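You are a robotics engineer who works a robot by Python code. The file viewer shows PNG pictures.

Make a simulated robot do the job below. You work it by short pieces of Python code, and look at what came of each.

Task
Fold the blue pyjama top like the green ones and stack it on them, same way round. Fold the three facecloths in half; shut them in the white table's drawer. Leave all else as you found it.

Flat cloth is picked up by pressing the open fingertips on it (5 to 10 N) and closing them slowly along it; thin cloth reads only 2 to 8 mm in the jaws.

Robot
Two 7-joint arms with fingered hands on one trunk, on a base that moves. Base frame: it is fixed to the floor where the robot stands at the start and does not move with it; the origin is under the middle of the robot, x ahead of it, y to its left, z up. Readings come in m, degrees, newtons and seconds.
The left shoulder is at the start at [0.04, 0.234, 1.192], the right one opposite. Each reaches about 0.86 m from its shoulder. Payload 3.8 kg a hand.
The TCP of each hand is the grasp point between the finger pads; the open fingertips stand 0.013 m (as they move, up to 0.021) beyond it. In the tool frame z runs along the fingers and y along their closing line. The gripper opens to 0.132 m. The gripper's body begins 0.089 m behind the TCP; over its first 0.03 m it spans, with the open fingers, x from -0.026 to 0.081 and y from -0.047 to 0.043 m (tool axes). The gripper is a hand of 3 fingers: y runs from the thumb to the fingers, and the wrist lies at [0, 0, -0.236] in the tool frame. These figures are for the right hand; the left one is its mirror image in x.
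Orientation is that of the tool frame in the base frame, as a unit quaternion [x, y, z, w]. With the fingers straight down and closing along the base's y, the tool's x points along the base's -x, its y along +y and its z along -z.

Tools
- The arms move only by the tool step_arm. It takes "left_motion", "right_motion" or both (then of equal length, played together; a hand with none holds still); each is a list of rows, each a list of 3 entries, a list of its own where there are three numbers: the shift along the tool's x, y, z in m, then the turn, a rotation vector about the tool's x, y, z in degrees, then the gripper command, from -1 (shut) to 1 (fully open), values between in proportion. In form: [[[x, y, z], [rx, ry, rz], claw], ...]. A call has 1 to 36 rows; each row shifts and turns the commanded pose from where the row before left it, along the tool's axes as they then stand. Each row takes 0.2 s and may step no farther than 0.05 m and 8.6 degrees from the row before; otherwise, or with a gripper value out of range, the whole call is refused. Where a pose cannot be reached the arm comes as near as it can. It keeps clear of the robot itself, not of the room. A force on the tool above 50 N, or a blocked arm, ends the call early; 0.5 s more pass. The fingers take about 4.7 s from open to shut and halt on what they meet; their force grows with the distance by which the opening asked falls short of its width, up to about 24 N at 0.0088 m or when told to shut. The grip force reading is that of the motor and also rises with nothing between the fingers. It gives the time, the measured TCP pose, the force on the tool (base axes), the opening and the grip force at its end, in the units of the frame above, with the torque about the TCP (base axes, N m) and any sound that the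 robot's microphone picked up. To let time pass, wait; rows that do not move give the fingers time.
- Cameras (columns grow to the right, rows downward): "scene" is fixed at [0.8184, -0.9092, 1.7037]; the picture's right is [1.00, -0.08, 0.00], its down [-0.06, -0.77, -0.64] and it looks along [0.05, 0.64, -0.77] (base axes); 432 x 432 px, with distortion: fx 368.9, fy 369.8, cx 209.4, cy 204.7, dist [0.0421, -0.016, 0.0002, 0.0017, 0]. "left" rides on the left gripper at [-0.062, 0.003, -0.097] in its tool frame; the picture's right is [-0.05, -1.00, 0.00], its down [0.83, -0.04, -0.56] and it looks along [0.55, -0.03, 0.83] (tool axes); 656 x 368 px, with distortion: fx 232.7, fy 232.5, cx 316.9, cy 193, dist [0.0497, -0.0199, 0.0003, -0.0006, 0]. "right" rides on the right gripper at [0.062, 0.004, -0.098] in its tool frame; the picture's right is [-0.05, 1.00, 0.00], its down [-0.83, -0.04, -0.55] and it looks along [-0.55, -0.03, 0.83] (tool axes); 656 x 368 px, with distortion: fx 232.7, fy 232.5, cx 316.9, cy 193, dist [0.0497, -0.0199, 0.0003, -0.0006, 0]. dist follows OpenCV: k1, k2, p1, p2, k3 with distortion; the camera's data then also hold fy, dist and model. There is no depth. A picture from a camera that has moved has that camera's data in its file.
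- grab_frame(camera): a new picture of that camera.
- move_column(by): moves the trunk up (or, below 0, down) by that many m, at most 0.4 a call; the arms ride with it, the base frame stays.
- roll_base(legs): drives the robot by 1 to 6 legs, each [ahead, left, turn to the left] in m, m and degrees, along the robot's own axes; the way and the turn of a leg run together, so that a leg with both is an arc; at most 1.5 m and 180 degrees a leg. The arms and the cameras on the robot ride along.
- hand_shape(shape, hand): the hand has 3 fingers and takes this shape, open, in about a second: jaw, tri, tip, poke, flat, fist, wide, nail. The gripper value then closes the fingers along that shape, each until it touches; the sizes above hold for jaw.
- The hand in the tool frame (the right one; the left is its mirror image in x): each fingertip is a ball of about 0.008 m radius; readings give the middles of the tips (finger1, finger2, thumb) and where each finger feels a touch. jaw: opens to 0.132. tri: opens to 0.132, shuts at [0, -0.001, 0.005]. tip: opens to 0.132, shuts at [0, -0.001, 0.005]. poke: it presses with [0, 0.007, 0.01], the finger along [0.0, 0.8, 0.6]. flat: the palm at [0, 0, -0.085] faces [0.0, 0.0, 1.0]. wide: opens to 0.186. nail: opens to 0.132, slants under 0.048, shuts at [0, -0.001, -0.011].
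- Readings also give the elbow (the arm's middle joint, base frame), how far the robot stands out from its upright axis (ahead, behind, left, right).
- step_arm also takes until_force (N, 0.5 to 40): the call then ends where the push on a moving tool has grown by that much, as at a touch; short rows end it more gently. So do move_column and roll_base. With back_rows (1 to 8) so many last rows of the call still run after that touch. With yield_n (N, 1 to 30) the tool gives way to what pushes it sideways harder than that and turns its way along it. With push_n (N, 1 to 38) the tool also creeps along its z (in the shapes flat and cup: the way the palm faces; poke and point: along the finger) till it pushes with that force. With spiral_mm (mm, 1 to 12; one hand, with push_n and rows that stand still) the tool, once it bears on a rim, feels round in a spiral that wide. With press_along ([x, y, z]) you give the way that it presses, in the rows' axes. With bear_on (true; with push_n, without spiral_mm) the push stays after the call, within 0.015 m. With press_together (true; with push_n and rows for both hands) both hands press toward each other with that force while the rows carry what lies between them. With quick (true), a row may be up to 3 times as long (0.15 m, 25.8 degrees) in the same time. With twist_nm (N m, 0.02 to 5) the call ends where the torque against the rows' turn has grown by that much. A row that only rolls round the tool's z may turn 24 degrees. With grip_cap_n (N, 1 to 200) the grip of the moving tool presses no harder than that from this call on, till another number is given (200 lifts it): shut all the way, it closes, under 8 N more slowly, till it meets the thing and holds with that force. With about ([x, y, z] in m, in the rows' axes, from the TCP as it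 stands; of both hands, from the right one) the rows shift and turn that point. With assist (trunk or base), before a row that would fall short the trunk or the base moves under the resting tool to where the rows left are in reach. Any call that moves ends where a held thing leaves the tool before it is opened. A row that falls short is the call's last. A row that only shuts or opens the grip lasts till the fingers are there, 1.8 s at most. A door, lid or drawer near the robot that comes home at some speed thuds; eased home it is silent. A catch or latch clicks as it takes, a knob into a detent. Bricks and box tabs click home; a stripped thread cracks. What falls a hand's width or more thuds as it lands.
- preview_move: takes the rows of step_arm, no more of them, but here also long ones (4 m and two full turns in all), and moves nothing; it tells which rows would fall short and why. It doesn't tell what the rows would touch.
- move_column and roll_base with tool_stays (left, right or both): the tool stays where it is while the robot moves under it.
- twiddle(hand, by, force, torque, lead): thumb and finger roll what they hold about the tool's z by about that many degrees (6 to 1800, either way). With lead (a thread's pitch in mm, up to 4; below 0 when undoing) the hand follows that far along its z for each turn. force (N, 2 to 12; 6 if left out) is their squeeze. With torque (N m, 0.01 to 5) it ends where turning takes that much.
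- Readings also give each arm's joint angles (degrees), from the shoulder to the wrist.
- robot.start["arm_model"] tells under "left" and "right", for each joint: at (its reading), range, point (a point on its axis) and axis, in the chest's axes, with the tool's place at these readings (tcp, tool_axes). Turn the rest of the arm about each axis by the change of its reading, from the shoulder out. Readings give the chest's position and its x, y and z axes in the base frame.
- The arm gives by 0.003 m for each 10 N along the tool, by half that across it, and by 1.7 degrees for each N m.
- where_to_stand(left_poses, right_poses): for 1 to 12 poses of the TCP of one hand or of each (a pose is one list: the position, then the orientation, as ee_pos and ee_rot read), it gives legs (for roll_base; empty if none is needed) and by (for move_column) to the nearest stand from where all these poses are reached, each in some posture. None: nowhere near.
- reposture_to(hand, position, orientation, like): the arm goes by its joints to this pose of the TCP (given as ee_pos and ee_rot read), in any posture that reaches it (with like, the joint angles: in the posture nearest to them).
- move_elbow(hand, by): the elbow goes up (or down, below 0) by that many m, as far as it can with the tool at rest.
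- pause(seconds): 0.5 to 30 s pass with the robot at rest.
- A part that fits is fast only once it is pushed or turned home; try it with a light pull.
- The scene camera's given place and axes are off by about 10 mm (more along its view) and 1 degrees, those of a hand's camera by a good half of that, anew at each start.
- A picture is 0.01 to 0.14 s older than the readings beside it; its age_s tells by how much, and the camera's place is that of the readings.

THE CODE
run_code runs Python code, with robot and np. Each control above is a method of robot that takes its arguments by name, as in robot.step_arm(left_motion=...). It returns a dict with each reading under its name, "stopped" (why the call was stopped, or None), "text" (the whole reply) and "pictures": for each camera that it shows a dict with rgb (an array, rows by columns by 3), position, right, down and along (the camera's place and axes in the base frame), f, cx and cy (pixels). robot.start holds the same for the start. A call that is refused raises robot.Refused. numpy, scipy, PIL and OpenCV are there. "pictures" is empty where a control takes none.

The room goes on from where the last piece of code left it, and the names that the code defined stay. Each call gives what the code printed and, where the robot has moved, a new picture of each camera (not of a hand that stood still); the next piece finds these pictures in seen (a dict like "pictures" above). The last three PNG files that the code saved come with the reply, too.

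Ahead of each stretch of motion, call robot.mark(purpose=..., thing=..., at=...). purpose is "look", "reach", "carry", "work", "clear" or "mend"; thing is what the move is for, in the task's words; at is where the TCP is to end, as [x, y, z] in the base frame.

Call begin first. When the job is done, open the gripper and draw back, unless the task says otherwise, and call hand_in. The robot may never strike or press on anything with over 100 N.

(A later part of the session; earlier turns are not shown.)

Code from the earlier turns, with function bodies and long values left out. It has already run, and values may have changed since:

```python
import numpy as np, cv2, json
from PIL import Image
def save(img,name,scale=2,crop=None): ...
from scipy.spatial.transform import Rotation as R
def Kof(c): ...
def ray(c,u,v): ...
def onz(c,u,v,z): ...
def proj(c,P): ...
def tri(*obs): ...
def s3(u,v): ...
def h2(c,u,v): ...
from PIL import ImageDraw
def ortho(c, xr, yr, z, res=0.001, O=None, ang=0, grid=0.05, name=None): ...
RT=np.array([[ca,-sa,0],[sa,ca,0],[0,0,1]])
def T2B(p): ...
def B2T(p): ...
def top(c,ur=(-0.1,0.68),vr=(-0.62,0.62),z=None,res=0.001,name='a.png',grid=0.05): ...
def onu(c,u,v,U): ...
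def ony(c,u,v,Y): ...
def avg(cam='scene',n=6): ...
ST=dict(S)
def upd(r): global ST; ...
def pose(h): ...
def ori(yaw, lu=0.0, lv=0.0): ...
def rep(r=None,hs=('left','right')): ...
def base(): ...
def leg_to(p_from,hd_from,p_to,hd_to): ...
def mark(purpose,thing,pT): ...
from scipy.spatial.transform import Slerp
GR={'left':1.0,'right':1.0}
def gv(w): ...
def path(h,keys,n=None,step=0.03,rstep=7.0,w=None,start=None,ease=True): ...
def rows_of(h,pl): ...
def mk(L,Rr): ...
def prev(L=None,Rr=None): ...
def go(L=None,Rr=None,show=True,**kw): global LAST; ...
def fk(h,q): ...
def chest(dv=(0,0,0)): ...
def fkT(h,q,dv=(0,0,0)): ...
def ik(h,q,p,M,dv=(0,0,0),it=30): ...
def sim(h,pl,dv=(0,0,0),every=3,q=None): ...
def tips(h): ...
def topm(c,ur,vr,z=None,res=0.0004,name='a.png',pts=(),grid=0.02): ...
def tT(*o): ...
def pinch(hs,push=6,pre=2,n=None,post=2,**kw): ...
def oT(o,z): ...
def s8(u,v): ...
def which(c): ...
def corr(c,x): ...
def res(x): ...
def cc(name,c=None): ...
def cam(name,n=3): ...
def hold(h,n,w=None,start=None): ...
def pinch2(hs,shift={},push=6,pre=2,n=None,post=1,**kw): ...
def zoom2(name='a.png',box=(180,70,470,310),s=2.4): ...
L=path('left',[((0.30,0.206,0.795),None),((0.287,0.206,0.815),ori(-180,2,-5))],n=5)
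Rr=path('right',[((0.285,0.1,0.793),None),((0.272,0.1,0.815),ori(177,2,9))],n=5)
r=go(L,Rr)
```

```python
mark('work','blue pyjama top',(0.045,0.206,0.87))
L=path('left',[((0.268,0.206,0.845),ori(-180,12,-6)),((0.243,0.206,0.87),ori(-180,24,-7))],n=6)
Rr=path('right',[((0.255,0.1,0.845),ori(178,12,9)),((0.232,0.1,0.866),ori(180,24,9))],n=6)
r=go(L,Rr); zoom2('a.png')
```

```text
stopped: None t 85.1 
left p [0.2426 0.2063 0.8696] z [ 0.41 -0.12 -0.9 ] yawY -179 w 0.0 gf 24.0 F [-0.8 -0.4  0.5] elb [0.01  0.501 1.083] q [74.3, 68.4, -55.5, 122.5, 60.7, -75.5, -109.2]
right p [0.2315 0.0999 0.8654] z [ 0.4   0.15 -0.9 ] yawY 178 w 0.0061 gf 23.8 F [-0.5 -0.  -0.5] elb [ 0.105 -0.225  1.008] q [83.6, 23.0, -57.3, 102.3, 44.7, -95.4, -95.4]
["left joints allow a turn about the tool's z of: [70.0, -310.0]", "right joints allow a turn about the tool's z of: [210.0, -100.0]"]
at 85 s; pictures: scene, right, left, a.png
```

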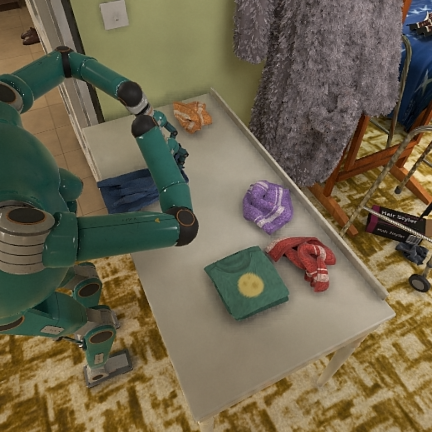

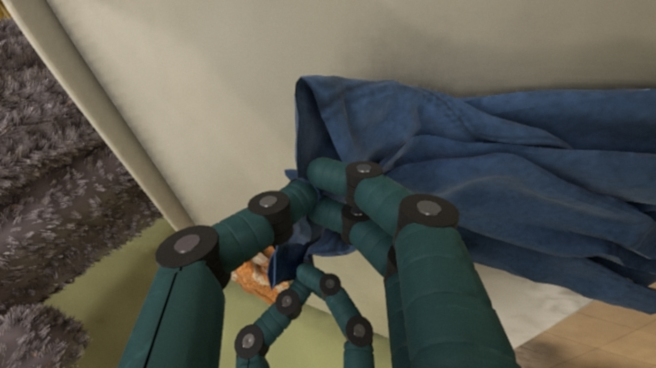

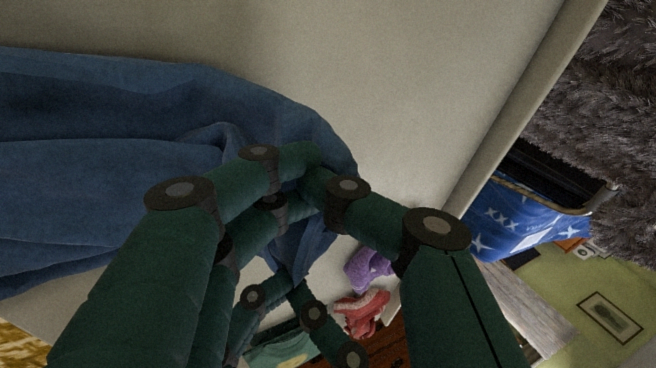

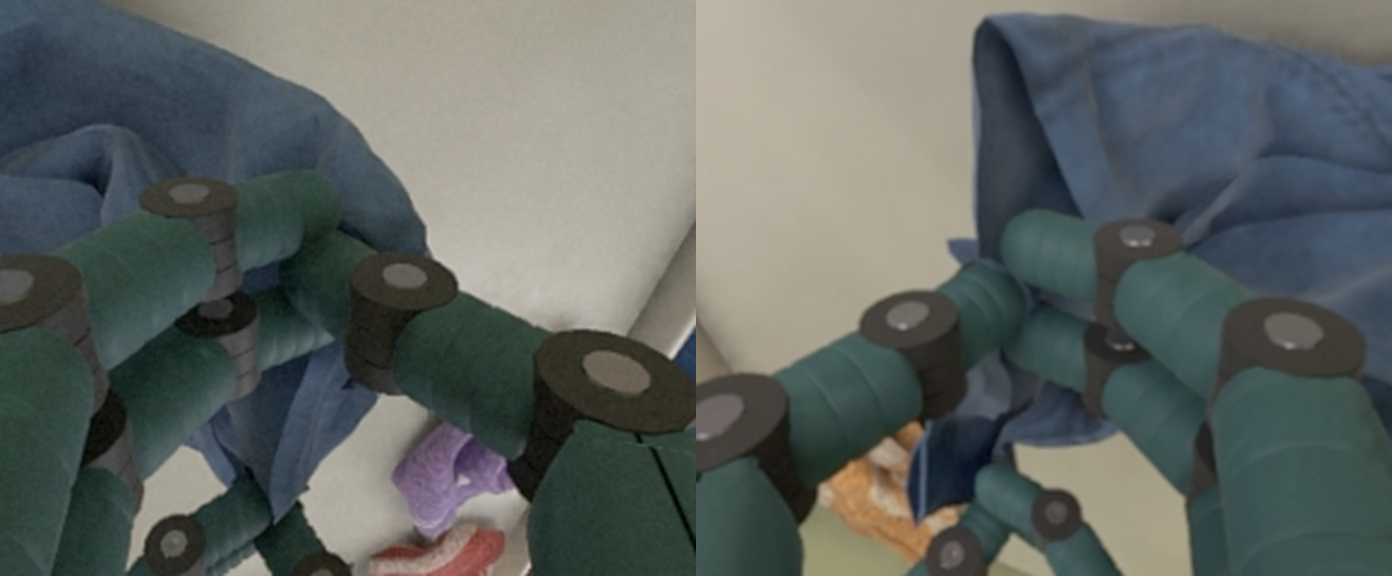

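```python
r=upd(robot.roll_base(legs=[[-0.19,0.0,0.0]])); rep(r); print(base())
mark('work','blue pyjama top',(0.005,0.21,0.81))
L=path('left',[((0.025,0.208,0.845),ori(-180,42,-6)),((0.005,0.21,0.812),ori(-180,60,-5))],n=8)
Rr=path('right',[((0.03,0.1,0.843),ori(180,42,8)),((0.012,0.1,0.812),ori(180,60,7))],n=8)
sim('left',L,every=10);sim('right',Rr,every=10); r=prev(L,Rr)
top(cam('scene'),(-0.15,0.35),(-0.1,0.4),z=0.77,res=0.0006,name='b.png')
```

```text
stopped: None t 87.1 
left p [0.0526 0.2038 0.8697] z [ 0.41 -0.12 -0.9 ] yawY -179 w 0.0 gf 24.3 F [-1.1 -0.3  0.2] elb [-0.179  0.499  1.083] q [74.4, 68.3, -55.5, 122.3, 60.9, -75.6, -109.4]
right p [0.042  0.0985 0.8659] z [ 0.4   0.15 -0.9 ] yawY 178 w 0.0061 gf 23.7 F [-0.3 -0.3 -0.7] elb [-0.084 -0.227  1.008] q [83.7, 22.9, -57.3, 102.1, 44.8, -95.4, -95.5]
(array([-0.4523,  0.0219]), 0.9000000000000021)
0 [0.05 0.2  0.87] err 0.000 elb [-0.18  0.5   1.08] wr [-0.06  0.23  1.08] [  73.   69.  -56.  125.   57.  -75. -107.]
7 [0.01 0.21 0.81] err 0.000 elb [-0.26  0.52  0.98] wr [-0.2   0.23  0.93] [ 47.  64. -67. 138. -15. -77. -85.]
0 [0.04 0.1  0.86] err 0.000 elb [-0.09 -0.23  1.01] wr [-0.06  0.06  1.07] [ 83.  23. -59. 103.  42. -95. -94.]
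7 [0.01 0.1  0.81] err 0.000 elb [-0.11 -0.21  0.96] wr [-0.19  0.08  0.93] [  77.   18.  -86.  110.   -4. -101.  -75.]
preview: every row is in reach
left fingertips at the last pose, as now bent (base frame): [[0.529, -0.005, 0.805], [0.538, -0.027, 0.81], [0.532, -0.016, 0.812]]
right fingertips at the last pose, as now bent (base frame): [[0.581, -0.128, 0.803], [0.573, -0.106, 0.807], [0.58, -0.117, 0.816]]
at 87 s; pictures: scene, right, left, b.png
```

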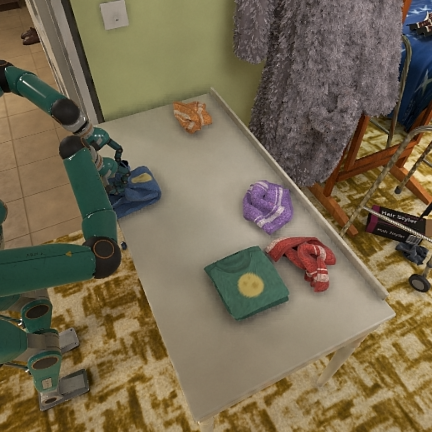

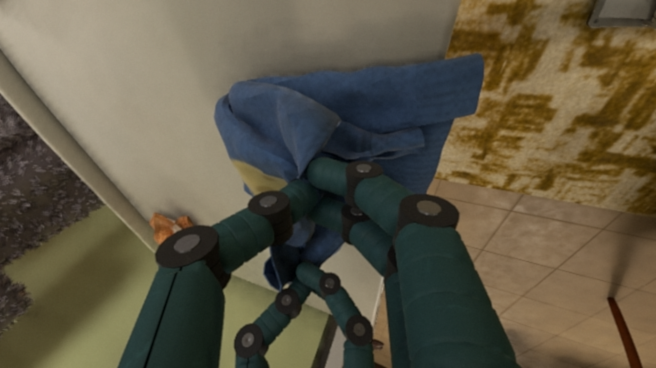

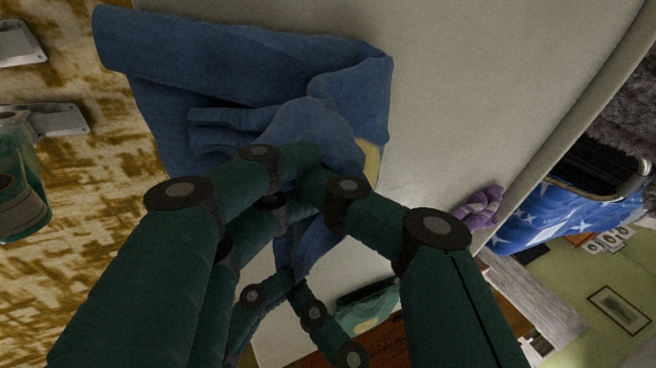

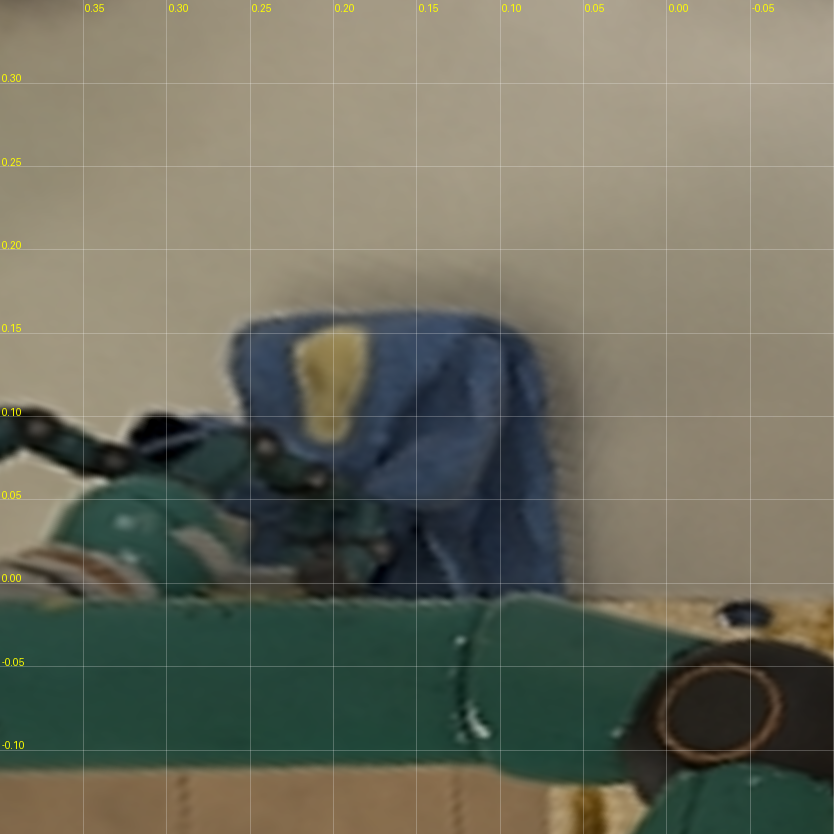

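```python
L=path('left',[((0.025,0.208,0.845),ori(-180,42,-6)),((0.003,0.213,0.808),ori(-180,60,-5))],n=8)
Rr=path('right',[((0.025,0.098,0.843),ori(180,42,8)),((0.003,0.096,0.808),ori(180,60,7))],n=8)
r=go(L,Rr)
top(cam('scene'),(-0.15,0.35),(-0.1,0.4),z=0.78,res=0.0006,name='b.png'); zoom2('a.png',(100,0,540,330),1.6)
```

```text
stopped: None t 89.8 
left p [0.0035 0.2131 0.8078] z [ 0.86 -0.07 -0.5 ] yawY -176 w 0.0 gf 24.5 F [-1.8 -0.8  0.5] elb [-0.259  0.518  0.984] q [46.6, 64.5, -67.3, 137.4, -15.2, -76.0, -85.2]
right p [0.0034 0.0959 0.8074] z [ 0.87  0.1  -0.49] yawY 173 w 0.0061 gf 24.3 F [-1.5 -0.9 -1. ] elb [-0.113 -0.213  0.954] q [77.0, 18.1, -87.3, 110.9, -4.8, -101.8, -73.6]
["left joints allow a turn about the tool's z of: [140.0, -230.0]", "right joints allow a turn about the tool's z of: [190.0, -180.0]"]
at 91 s; pictures: scene, right, left, b.png, a.png
```

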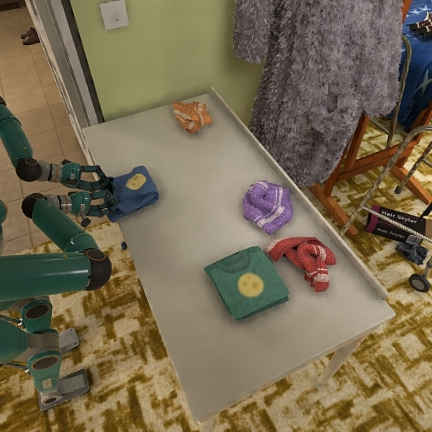

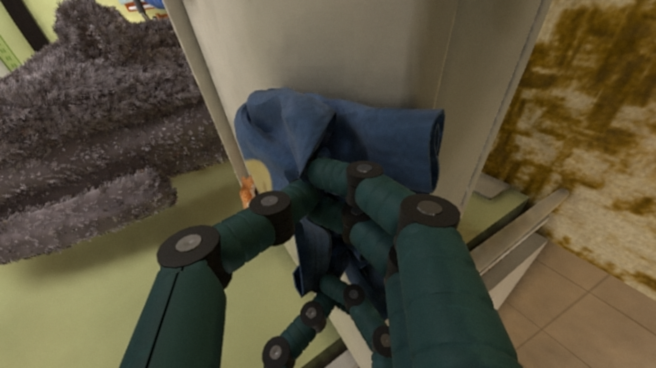

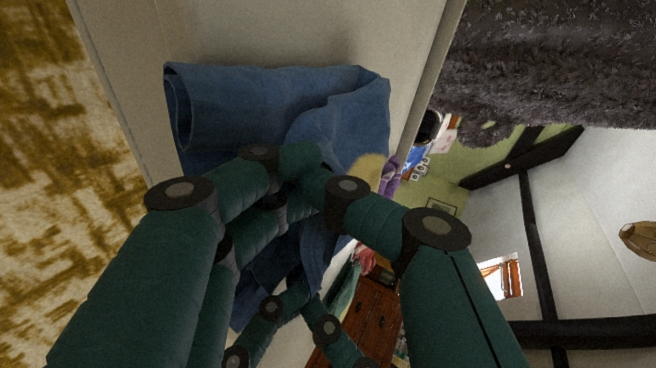

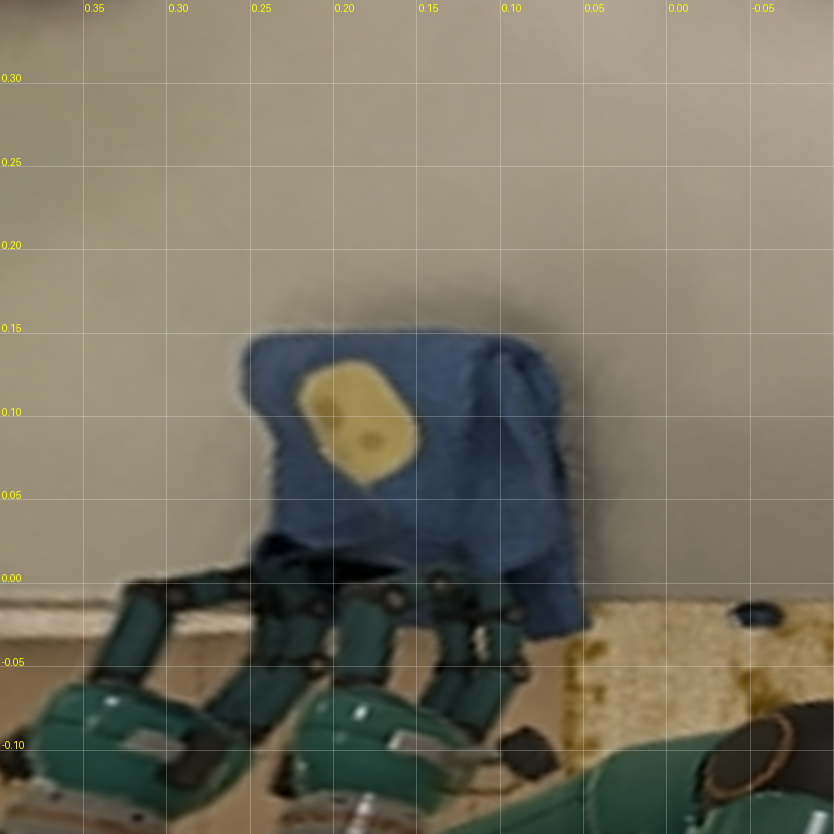

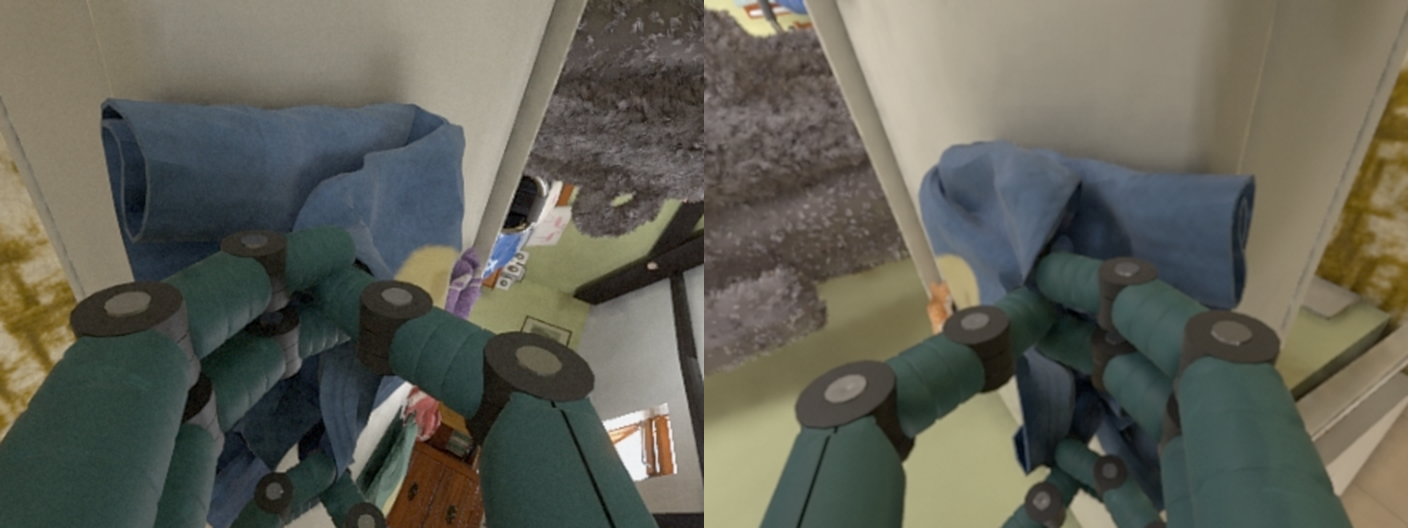

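```python
L=path('left',[((-0.012,0.213,0.795),ori(-180,66,-4))],n=3); Rr=path('right',[((-0.012,0.096,0.795),ori(180,66,5))],n=3)
L+=hold('left',3,0.02,L[-1]); Rr+=hold('right',3,0.02,Rr[-1])
def oriF(hd,pitch,roll=0.):
    # fingers point along heading hd (table frame), pitch degrees below level, thumb on top; roll about the fingers
    return R.from_euler('z',hd,degrees=True).as_matrix()@ori(180,90-pitch,0)@R.from_euler('z',roll,degrees=True).as_matrix()
L+=path('left',[((-0.04,0.216,0.795),None),((-0.062,0.222,0.768),oriF(-5,18))],n=11,start=L[-1],w=0.08)
Rr+=path('right',[((-0.04,0.093,0.795),None),((-0.062,0.088,0.768),oriF(6,18))],n=11,start=Rr[-1],w=0.08)
sim('left',L,every=10);sim('right',Rr,every=10); r=prev(L,Rr)
```

```text
0 [-0.    0.21  0.8 ] err 0.000 elb [-0.27  0.52  0.98] wr [-0.21  0.23  0.91] [ 45.  64. -68. 137. -20. -77. -84.]
10 [-0.04  0.22  0.79] err 0.000 elb [-0.29  0.52  0.96] wr [-0.26  0.23  0.89] [ 38.  62. -72. 139. -35. -80. -82.]
16 [-0.06  0.22  0.77] err 0.000 elb [-0.32  0.52  0.95] wr [-0.29  0.24  0.84] [ 33.  62. -77. 132. -51. -77. -78.]
0 [-0.   0.1  0.8] err 0.000 elb [-0.12 -0.21  0.95] wr [-0.21  0.07  0.91] [  77.   17.  -89.  110.   -7. -103.  -73.]
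10 [-0.04  0.09  0.79] err 0.000 elb [-0.13 -0.19  0.93] wr [-0.26  0.08  0.89] [  74.   13.  -95.  111.  -14. -111.  -71.]
16 [-0.06  0.09  0.77] err 0.000 elb [-0.14 -0.19  0.92] wr [-0.29  0.06  0.84] [  73.   11. -104.  107.  -21. -112.  -69.]
preview: every row is in reach
left fingertips at the last pose, as now bent (base frame): [[0.464, -0.017, 0.762], [0.471, -0.04, 0.765], [0.465, -0.03, 0.768]]
right fingertips at the last pose, as now bent (base frame): [[0.518, -0.165, 0.761], [0.508, -0.143, 0.763], [0.513, -0.154, 0.773]]
at 95 s; pictures: scene
```

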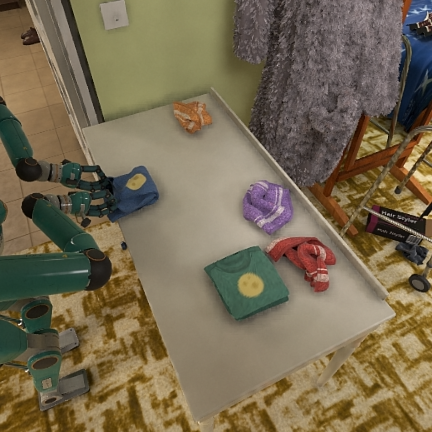

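```python
mark('clear','blue pyjama top',(-0.062,0.222,0.768))
Rr=Rr[:6]+path('right',[((-0.04,0.092,0.795),None),((-0.062,0.084,0.768),oriF(12,18))],n=11,start=Rr[5],w=0.08)
r=go(L,Rr)
top(cam('scene'),(-0.15,0.35),(-0.1,0.4),z=0.78,res=0.0006,name='b.png'); zoom2('a.png',(100,0,540,368),1.6)
```

```text
stopped: None t 99.2 
left p [-0.062   0.2215  0.7678] z [ 0.95 -0.09 -0.31] yawY 175 w 0.0806 gf 0.0 F [-2.3 -0.5 -0.2] elb [-0.323  0.52   0.944] q [31.9, 61.4, -76.5, 132.2, -51.6, -75.8, -78.3]
right p [-0.0621  0.0841  0.7684] z [ 0.93  0.2  -0.31] yawY -169 w 0.0795 gf 0.0 F [-2.2 -0.9 -1. ] elb [-0.132 -0.207  0.928] q [73.8, 15.3, -106.2, 111.4, -22.9, -107.6, -69.5]
["left joints allow a turn about the tool's z of: [130.0, -360.0]", "right joints allow a turn about the tool's z of: [300.0, -170.0]"]
at 99 s; pictures: scene, right, left, b.png, a.png
```

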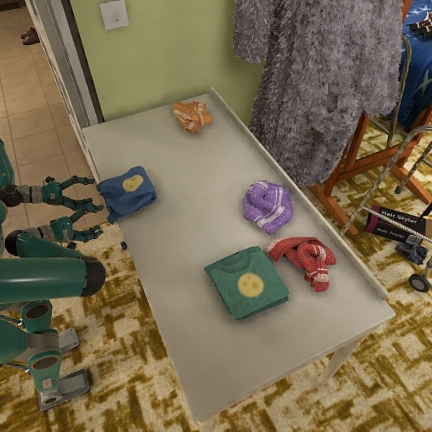

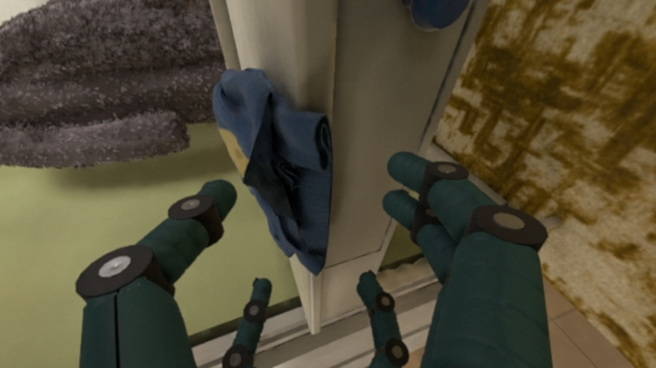

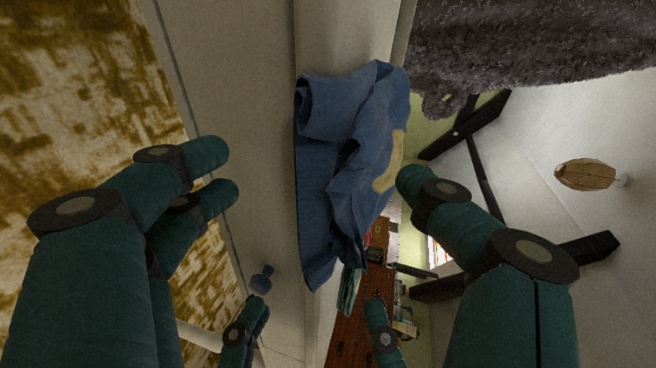

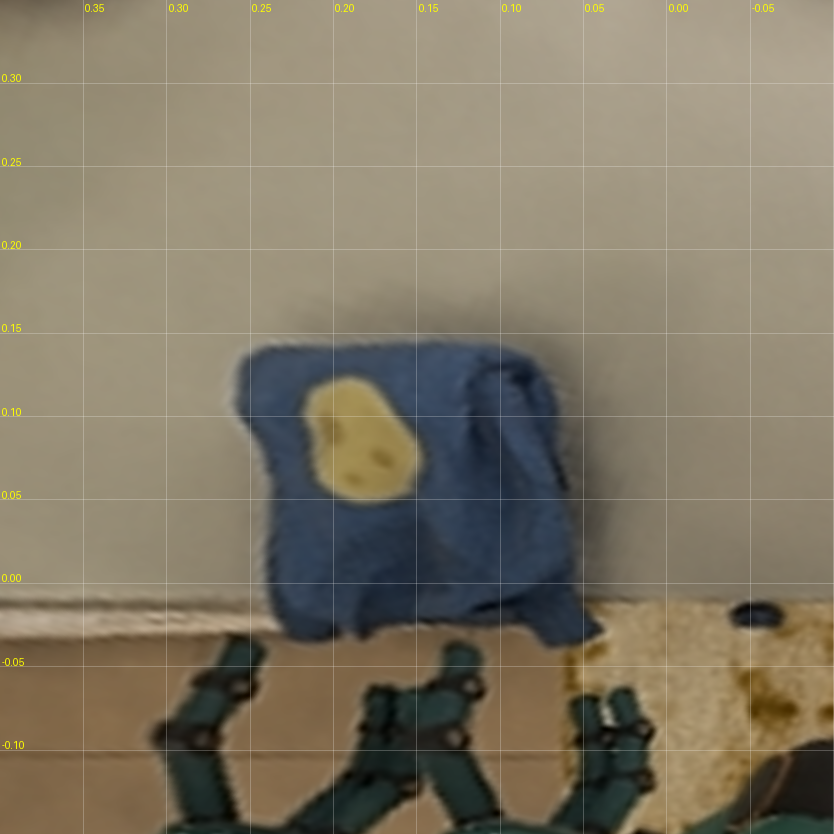

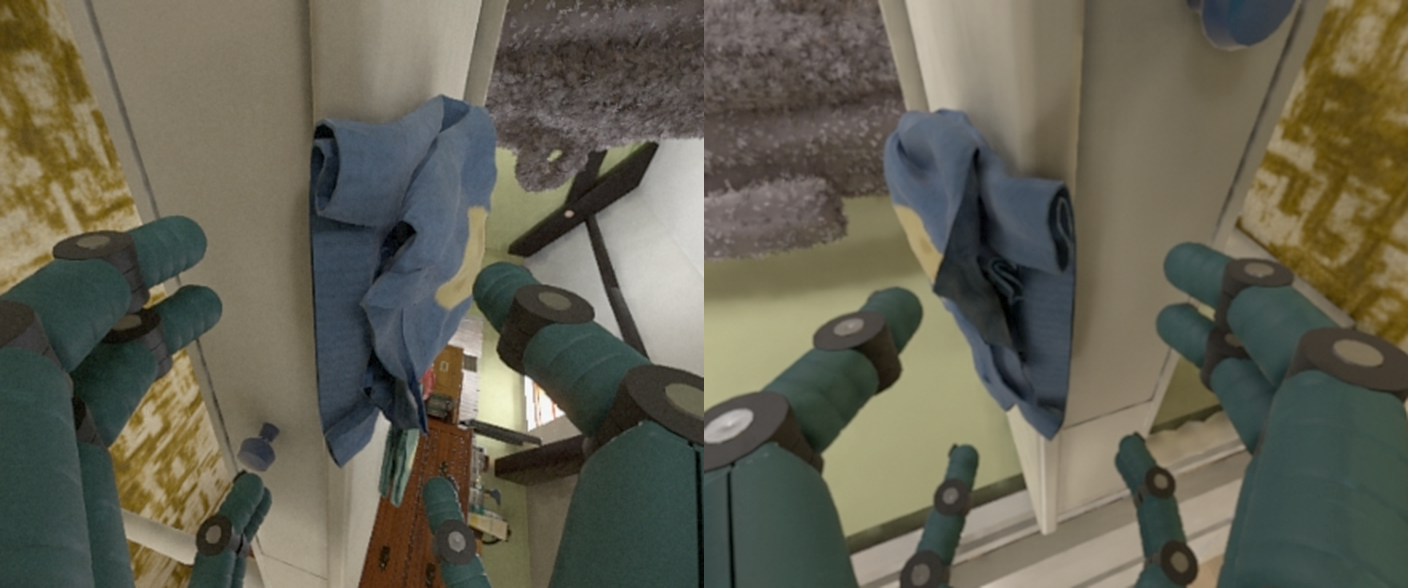

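```python
cl,cr,cs=cam('left',5),cam('right',5),cam('scene',6)
def zoom(c,box,s,name=None,gamma=0.7,rot=0,tick=20):
    im=Image.fromarray(c['rgb']).crop(box).resize((int((box[2]-box[0])*s),int((box[3]-box[1])*s)),Image.LANCZOS)
    im=Image.fromarray((255*(np.array(im)/255.)**gamma).astype(np.uint8)); d=ImageDraw.Draw(im,'RGBA')
    for x in range((box[0]//tick+1)*tick,box[2],tick):
        X=(x+.5-box[0])*s; d.line([(X,0),(X,im.height)],fill=(255,255,255,45)); d.text((X+2,2),str(x),fill=(255,255,0,255))
    for y in range((box[1]//tick+1)*tick,box[3],tick):
        Y=(y+.5-box[1])*s; d.line([(0,Y),(im.width,Y)],fill=(255,255,255,45)); d.text((2,Y+2),str(y),fill=(255,255,0,255))
    if name: im.save(name)
    return im
def side(*ims,name='a.png'):
    W=sum(i.width for i in ims);H=max(i.height for i in ims);o=Image.new('RGB',(W,H));x=0
    for i in ims:o.paste(i,(x,0));x+=i.width
    o.save(name)
side(zoom(cl,(275,45,425,305),4.2),zoom(cr,(200,45,350,305),4.2))
zoom(cs,(85,155,175,235),11,'b.png',0.8,tick=10)
```

```text
at 99 s; pictures: a.png, b.png
```

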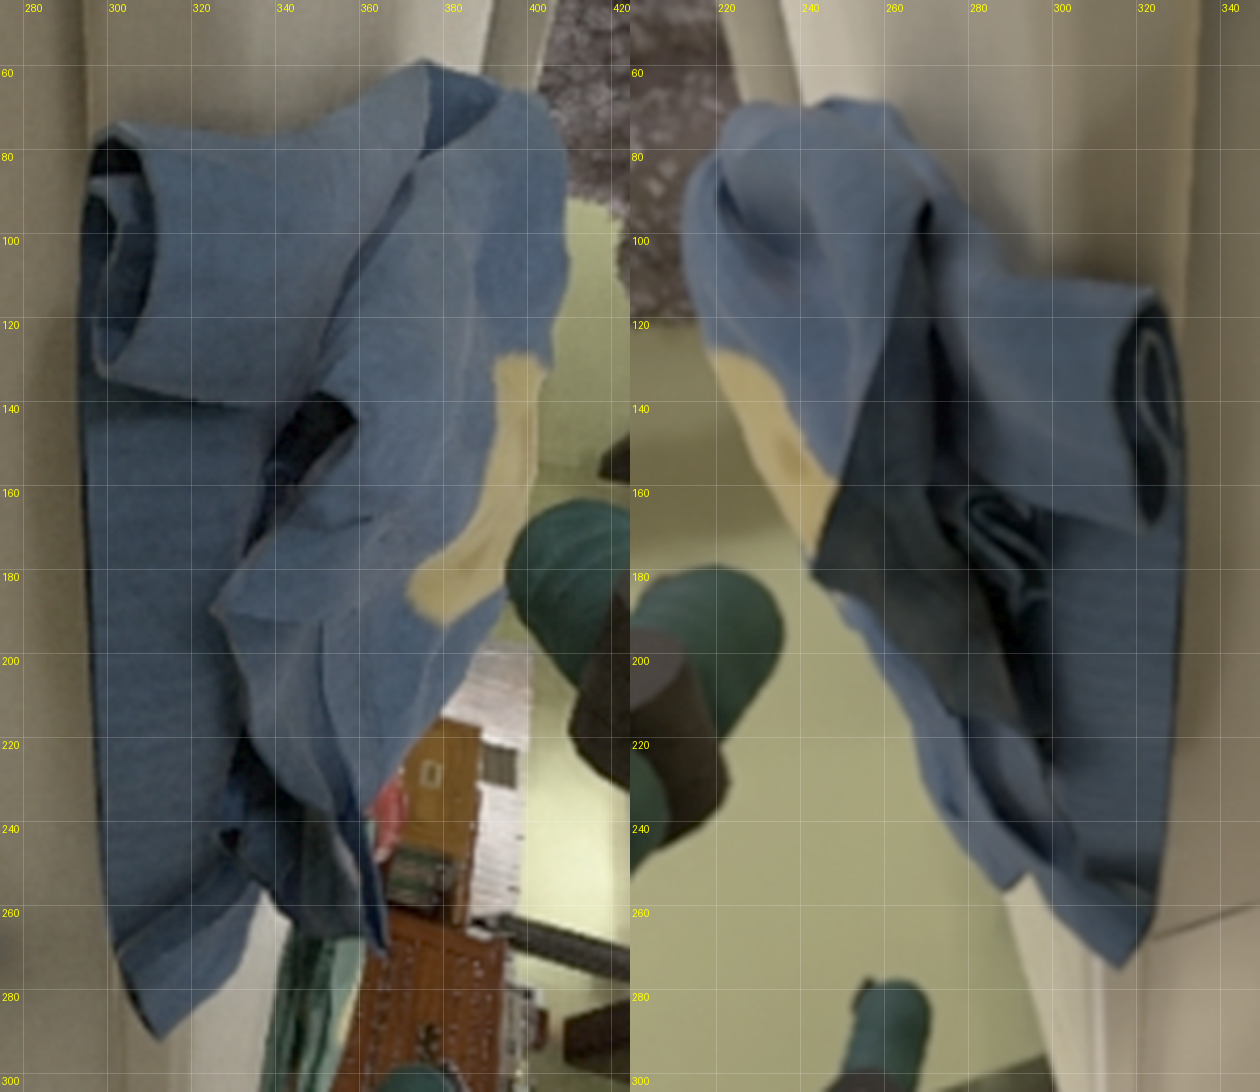

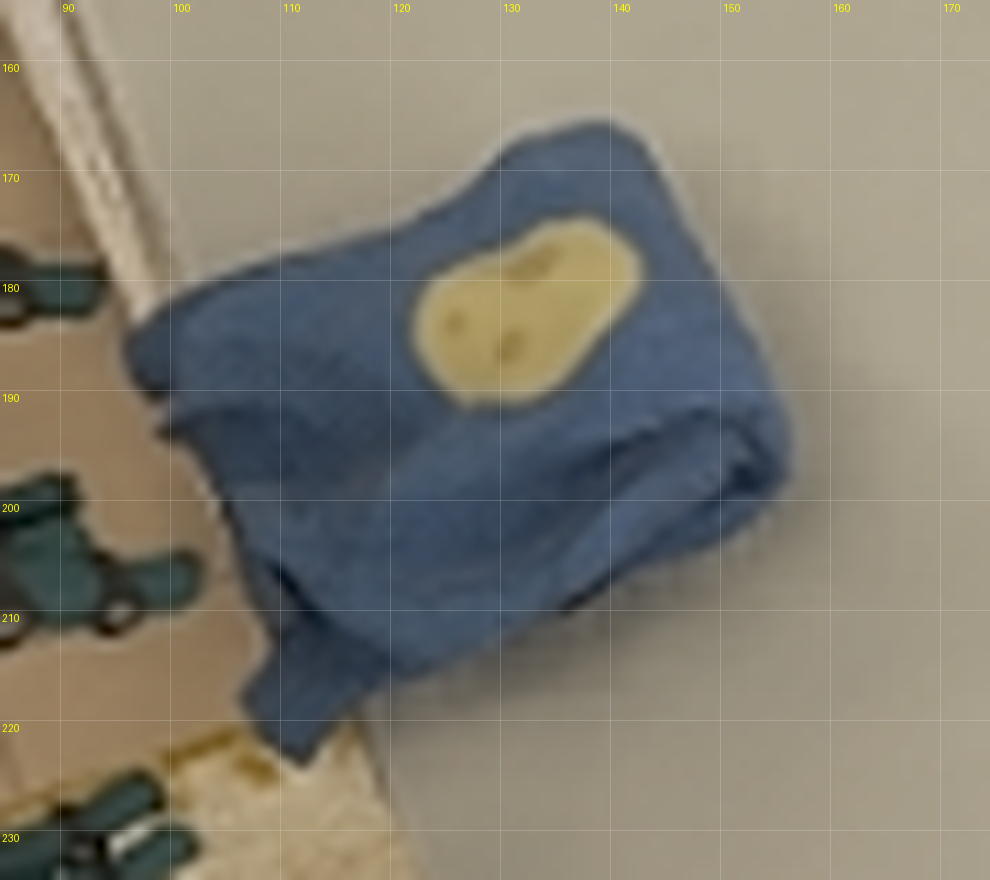

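```python
print('hem R outer',tT((cl,312,292),(cr,325,113),(cs,112,224)))
print('hem R flap tip',tT((cl,302,271),(cr,324,170),(cs,106.5,218)))
print('hem L outer',tT((cl,303,74),(cr,317,275),(cs,96,186)))
print('hem L flap tip',tT((cl,298,133),(cr,323,257)))
print('neck L',tT((cl,325,189),(cr,289,257),(cs,99,194)), tT((cl,325,189),(cs,99,194)))
print('neck R',tT((cl,366,273),(cr,242,181)), tT((cl,366,273),(cr,242,181),(cs,109,206)))
print('shoulder R',tT((cr,271,92),(cs,122,216)))
print('shoulder L',tT((cl,350,138),(cs,104,184)))
print('moon near',tT((cl,372,185),(cs,123,188)))
print(tips('left'),tips('right'))
for px in[(295,40),(295,60)]:
    o,d=ray(cl,*px);o=B2T(o);d=RT.T@d; print('table lower edge',o+d*(-0.004-o[0])/d[0])
```

```text
hem R outer (array([-0.0298,  0.0611,  0.7529]), [0.0019, 0.002, 0.002])
hem R flap tip (array([-0.0356,  0.099 ,  0.7483]), [0.0024, 0.0031, 0.0019])
hem L outer (array([-0.0307,  0.2593,  0.7481]), [0.0021, 0.0019, 0.003])
hem L flap tip (array([-0.0259,  0.2284,  0.7426]), [0.0004, 0.0004])
neck L (array([-0.0331,  0.1957,  0.7706]), [0.0074, 0.0093, 0.0029]) (array([-0.0333,  0.1976,  0.7638]), [0.0007, 0.0007])
neck R (array([-0.022 ,  0.1046,  0.8021]), [0.0009, 0.0009]) (array([-0.0199,  0.1017,  0.801 ]), [0.0004, 0.0041, 0.0044])
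shoulder R (array([0.0099, 0.0633, 0.7726]), [0.0002, 0.0002])
shoulder L (array([-0.0067,  0.2236,  0.7734]), [0.0029, 0.0029])
moon near (array([0.0445, 0.1556, 0.7931]), [0.0043, 0.0043])
[[-0.0715  0.2337  0.7196]
 [-0.0729  0.2103  0.7215]
 [-0.0431  0.2208  0.8138]] [[-0.0697  0.0706  0.7215]
 [-0.0736  0.0947  0.7224]
 [-0.0433  0.088   0.8129]]
table lower edge [-0.004   0.2716  0.7344]
table lower edge [-0.004   0.2621  0.734 ]
at 99 s; pictures: none, as the robot has not moved
```

```python
o,d=ray(cl,296,190);o=B2T(o);d=RT.T@d
for z in(0.735,0.745,0.755): print(z,(o+d*(z-o[2])/d[2]).round(3),oT((cs,105.5,203),z).round(3))
def tcp_for(tip,M,w,side=1):
    # TCP that puts the finger-side (side=1) or thumb-side (-1) tip centre at tip, for opening w
    return np.array(tip)-M@np.array([0,side*(w/2+0.008),0.005])
ML,MR=oriF(-5,18),oriF(12,18)
def seq(h,items,start=None):
    # items: (p,M,w,n): straight pieces with the opening ramped
    p,M=pose(h) if start is None else start[:2]; g=GR[h] if start is None else start[2]; out=[]
    for q,N,w,n in items:
        N=M if N is None else N; g2=g if w is None else gv(w); sl=Slerp([0,1],R.from_matrix([M,N]))
        for i in range(1,n+1): out.append((p+(np.array(q)-p)*i/n,sl(i/n).as_matrix(),g+(g2-g)*i/n))
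        p,M,g=np.array(q,float),N,g2
    return out
def scoop(h,v,M): return seq(h,[(tcp_for((-0.04,v,0.716),M,0.08),M,0.08,3),(tcp_for((-0.018,v,0.718),M,0.08),M,0.08,3),(tcp_for((-0.018,v,0.772),M,0.04),M,0.04,9)])
L=scoop('left',0.207,ML);Rr=scoop('right',0.103,MR)
sim('left',L,every=10);sim('right',Rr,every=10); r=prev(L,Rr)
```

```text
0.735 [-0.015  0.175  0.735] [-0.023  0.176  0.735]
0.745 [-0.038  0.195  0.745] [-0.023  0.166  0.745]
0.755 [-0.06   0.214  0.755] [-0.023  0.157  0.755]
0 [-0.05  0.22  0.77] err 0.000 elb [-0.32  0.52  0.94] wr [-0.28  0.24  0.84] [ 33.  60. -76. 131. -50. -75. -79.]
10 [-0.01  0.21  0.78] err 0.000 elb [-0.29  0.51  0.94] wr [-0.24  0.23  0.86] [ 39.  59. -73. 130. -42. -75. -82.]
14 [-0.01  0.21  0.8 ] err 0.000 elb [-0.29  0.51  0.95] wr [-0.24  0.23  0.87] [ 39.  60. -72. 133. -40. -76. -84.]
0 [-0.05  0.09  0.77] err 0.000 elb [-0.13 -0.2   0.93] wr [-0.27  0.04  0.84] [  74.   15. -105.  109.  -22. -106.  -69.]
10 [-0.01  0.1   0.78] err 0.000 elb [-0.12 -0.2   0.95] wr [-0.23  0.06  0.86] [  78.   16. -101.  107.  -18. -101.  -71.]
14 [-0.01  0.1   0.8 ] err 0.000 elb [-0.11 -0.2   0.96] wr [-0.23  0.06  0.87] [  79.   17. -100.  110.  -17. -102.  -72.]
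preview: every row is in reach
left fingertips at the last pose, as now bent (base frame): [[0.502, -0.018, 0.753], [0.509, -0.041, 0.754], [0.533, -0.021, 0.846]]
right fingertips at the last pose, as now bent (base frame): [[0.549, -0.139, 0.754], [0.537, -0.118, 0.754], [0.567, -0.113, 0.846]]
at 99 s; pictures: scene
```

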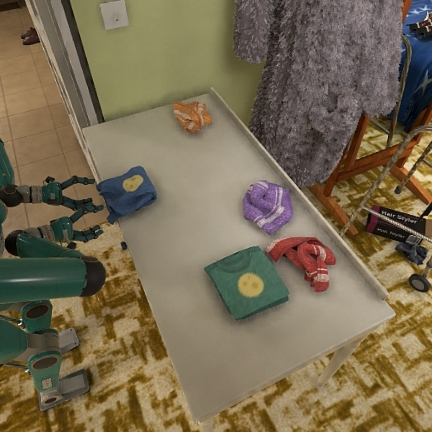

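```python
def scoop(h,v,M,u): return seq(h,[(tcp_for((-0.04,v,0.715),M,0.08),M,0.08,3),(tcp_for((u+0.003,v,0.718),M,0.08),M,0.08,3),(tcp_for((u,v,0.735),M,0.07),M,0.07,3),(tcp_for((u,v,0.774),M,0.04),M,0.04,7)])
L=scoop('left',0.209,ML,-0.015);Rr=scoop('right',0.103,MR,-0.016)
mark('reach','blue pyjama top',L[-1][0])
r=go(L,Rr,until_force=12)
cl,cr=cam('left'),cam('right'); side(zoom(cl,(220,45,440,320),3),zoom(cr,(190,45,410,320),3)); zoom(cam('scene'),(75,155,175,235),10,'b.png',0.8,tick=10)
```

```text
stopped: stopped in row 13 (right hand): the force on the tool changed by as much as was asked; the commanded pose now lies on the row's line, as far along as the tool got t 103.8 
left p [-0.0098  0.2088  0.7813] z [ 0.95 -0.07 -0.32] yawY 176 w 0.0539 gf 13.2 F [ -6.2  -1.5 -11.7] elb [-0.288  0.507  0.944] q [38.9, 59.1, -72.7, 130.0, -41.0, -74.8, -82.0]
right p [-0.0097  0.1039  0.7832] z [ 0.93  0.2  -0.32] yawY -168 w 0.0525 gf 7.4 F [-5.8 -0.4 -9. ] elb [-0.118 -0.205  0.949] q [77.5, 16.4, -100.5, 106.8, -18.1, -100.0, -71.5]
["left joints allow a turn about the tool's z of: [140.0, -290.0]", "right joints allow a turn about the tool's z of: [260.0, -170.0]", "stopped in row 13 (right hand): the force on the tool changed by as much as was asked; the commanded pose now lies on the row's line, as far along as the tool got"]
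at 104 s; pictures: scene, right, left, a.png, b.png
```

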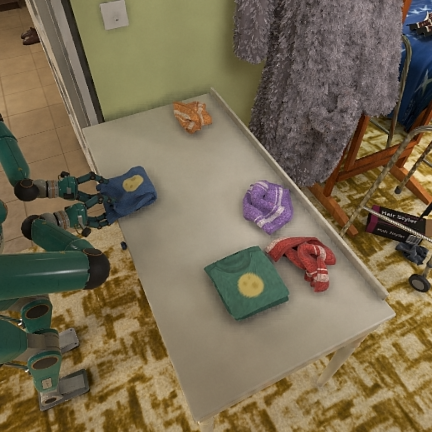

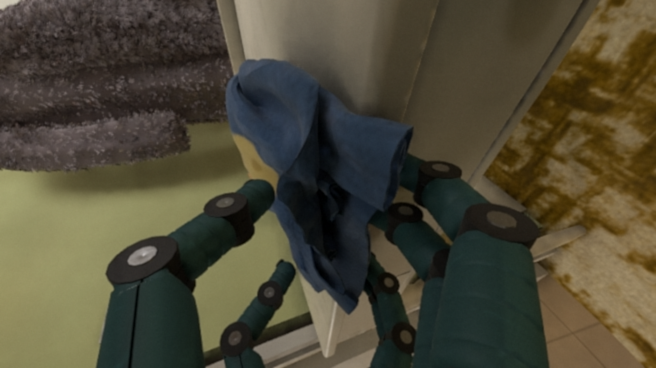

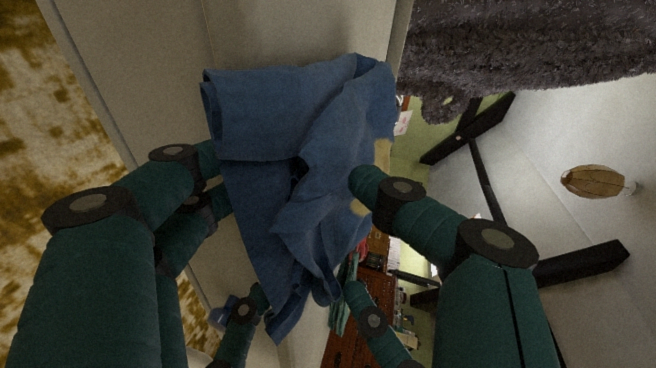

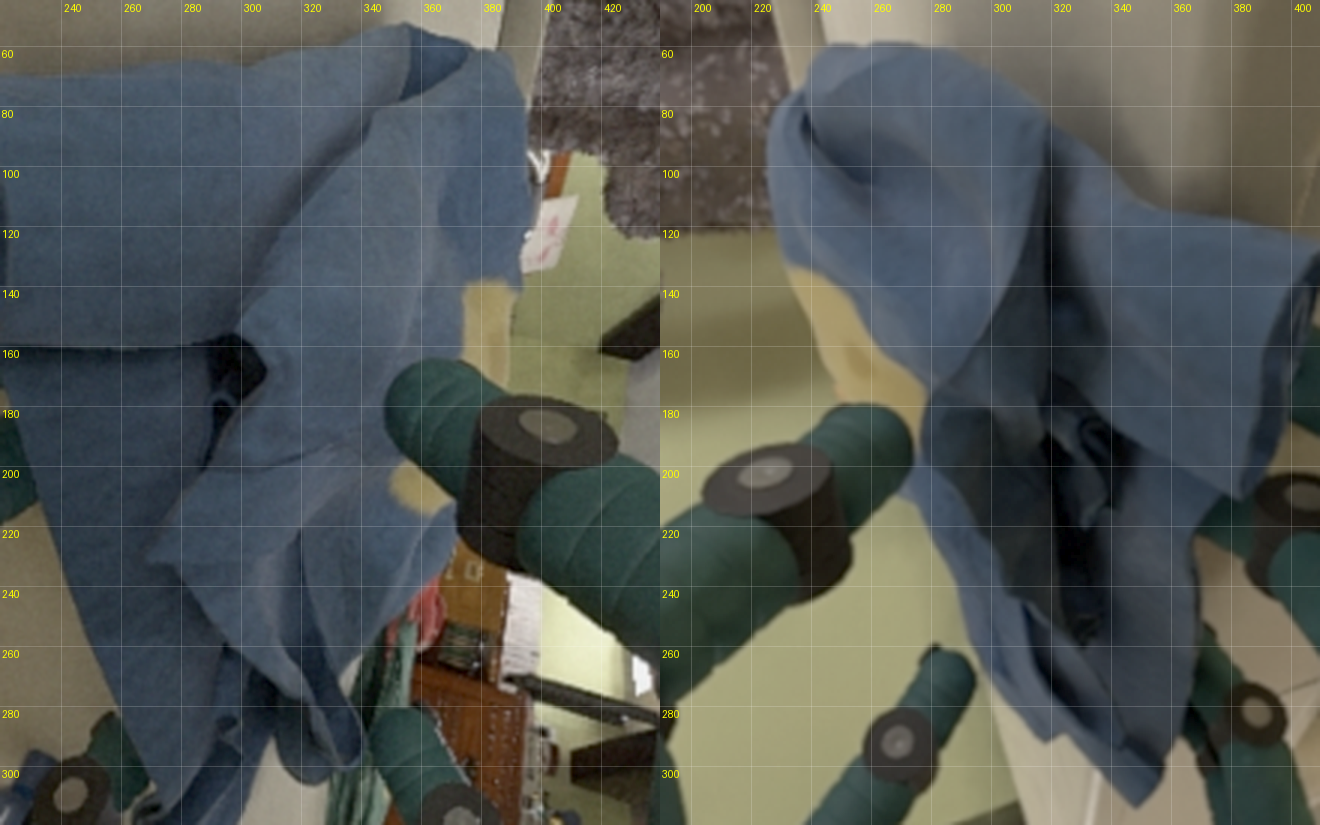

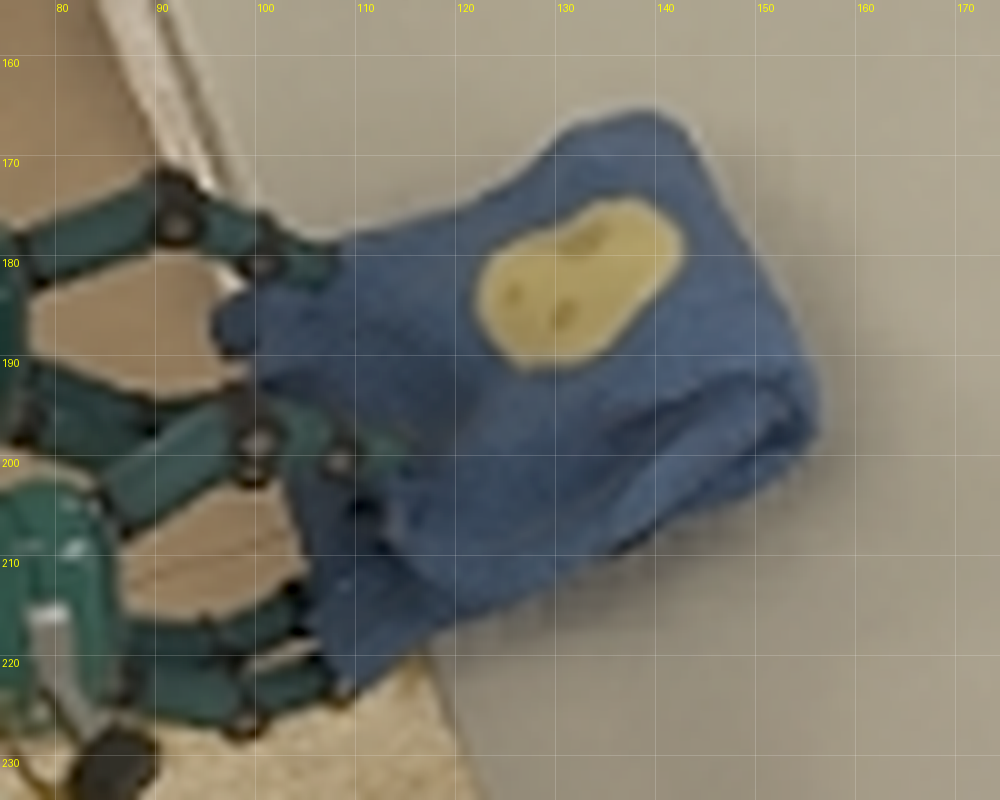

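```python
print(tips('left'),tips('right'))
def up(h,M):
    p,_=pose(h); v=p[1]
    return seq(h,[(p+(-0.008,0,0),M,0.052,2),(tcp_for((-0.0235,v,0.776),M,0.046),M,0.046,6)])
L=up('left',ML);Rr=up('right',MR)
r=go(L,Rr,until_force=10); print(tips('left'),tips('right'))
cl,cr=cam('left'),cam('right'); side(zoom(cl,(220,45,440,320),3),zoom(cr,(190,45,410,320),3)); zoom(cam('scene'),(75,155,175,235),10,'b.png',0.8,tick=10)
```

```text
[[-0.0176  0.2208  0.7395]
 [-0.0182  0.1972  0.7388]
 [-0.0001  0.2079  0.8039]] [[-0.0156  0.0903  0.7386]
 [-0.0168  0.1153  0.7528]
 [ 0.0014  0.107   0.8092]]
stopped: None t 106.0 
left p [-0.017   0.2088  0.81  ] z [ 0.95 -0.08 -0.3 ] yawY 174 w 0.0461 gf 0.1 F [-2.2 -0.5  0. ] elb [-0.289  0.514  0.954] q [38.9, 61.3, -71.7, 135.2, -40.3, -76.7, -84.3]
right p [-0.0178  0.105   0.8073] z [ 0.93  0.2  -0.3 ] yawY -168 w 0.0461 gf 0.1 F [-2.3 -1.  -1.4] elb [-0.113 -0.202  0.954] q [78.6, 16.3, -99.3, 110.6, -17.8, -103.6, -73.7]
["left joints allow a turn about the tool's z of: [140.0, -290.0]", "right joints allow a turn about the tool's z of: [250.0, -170.0]"]
[[-0.0207  0.2209  0.7786]
 [-0.0214  0.1967  0.7777]
 [-0.0032  0.2074  0.84  ]] [[-0.0193  0.0926  0.7763]
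 [-0.0246  0.1156  0.7761]
 [-0.0049  0.1076  0.8366]]
at 106 s; pictures: scene, right, left, a.png, b.png
```

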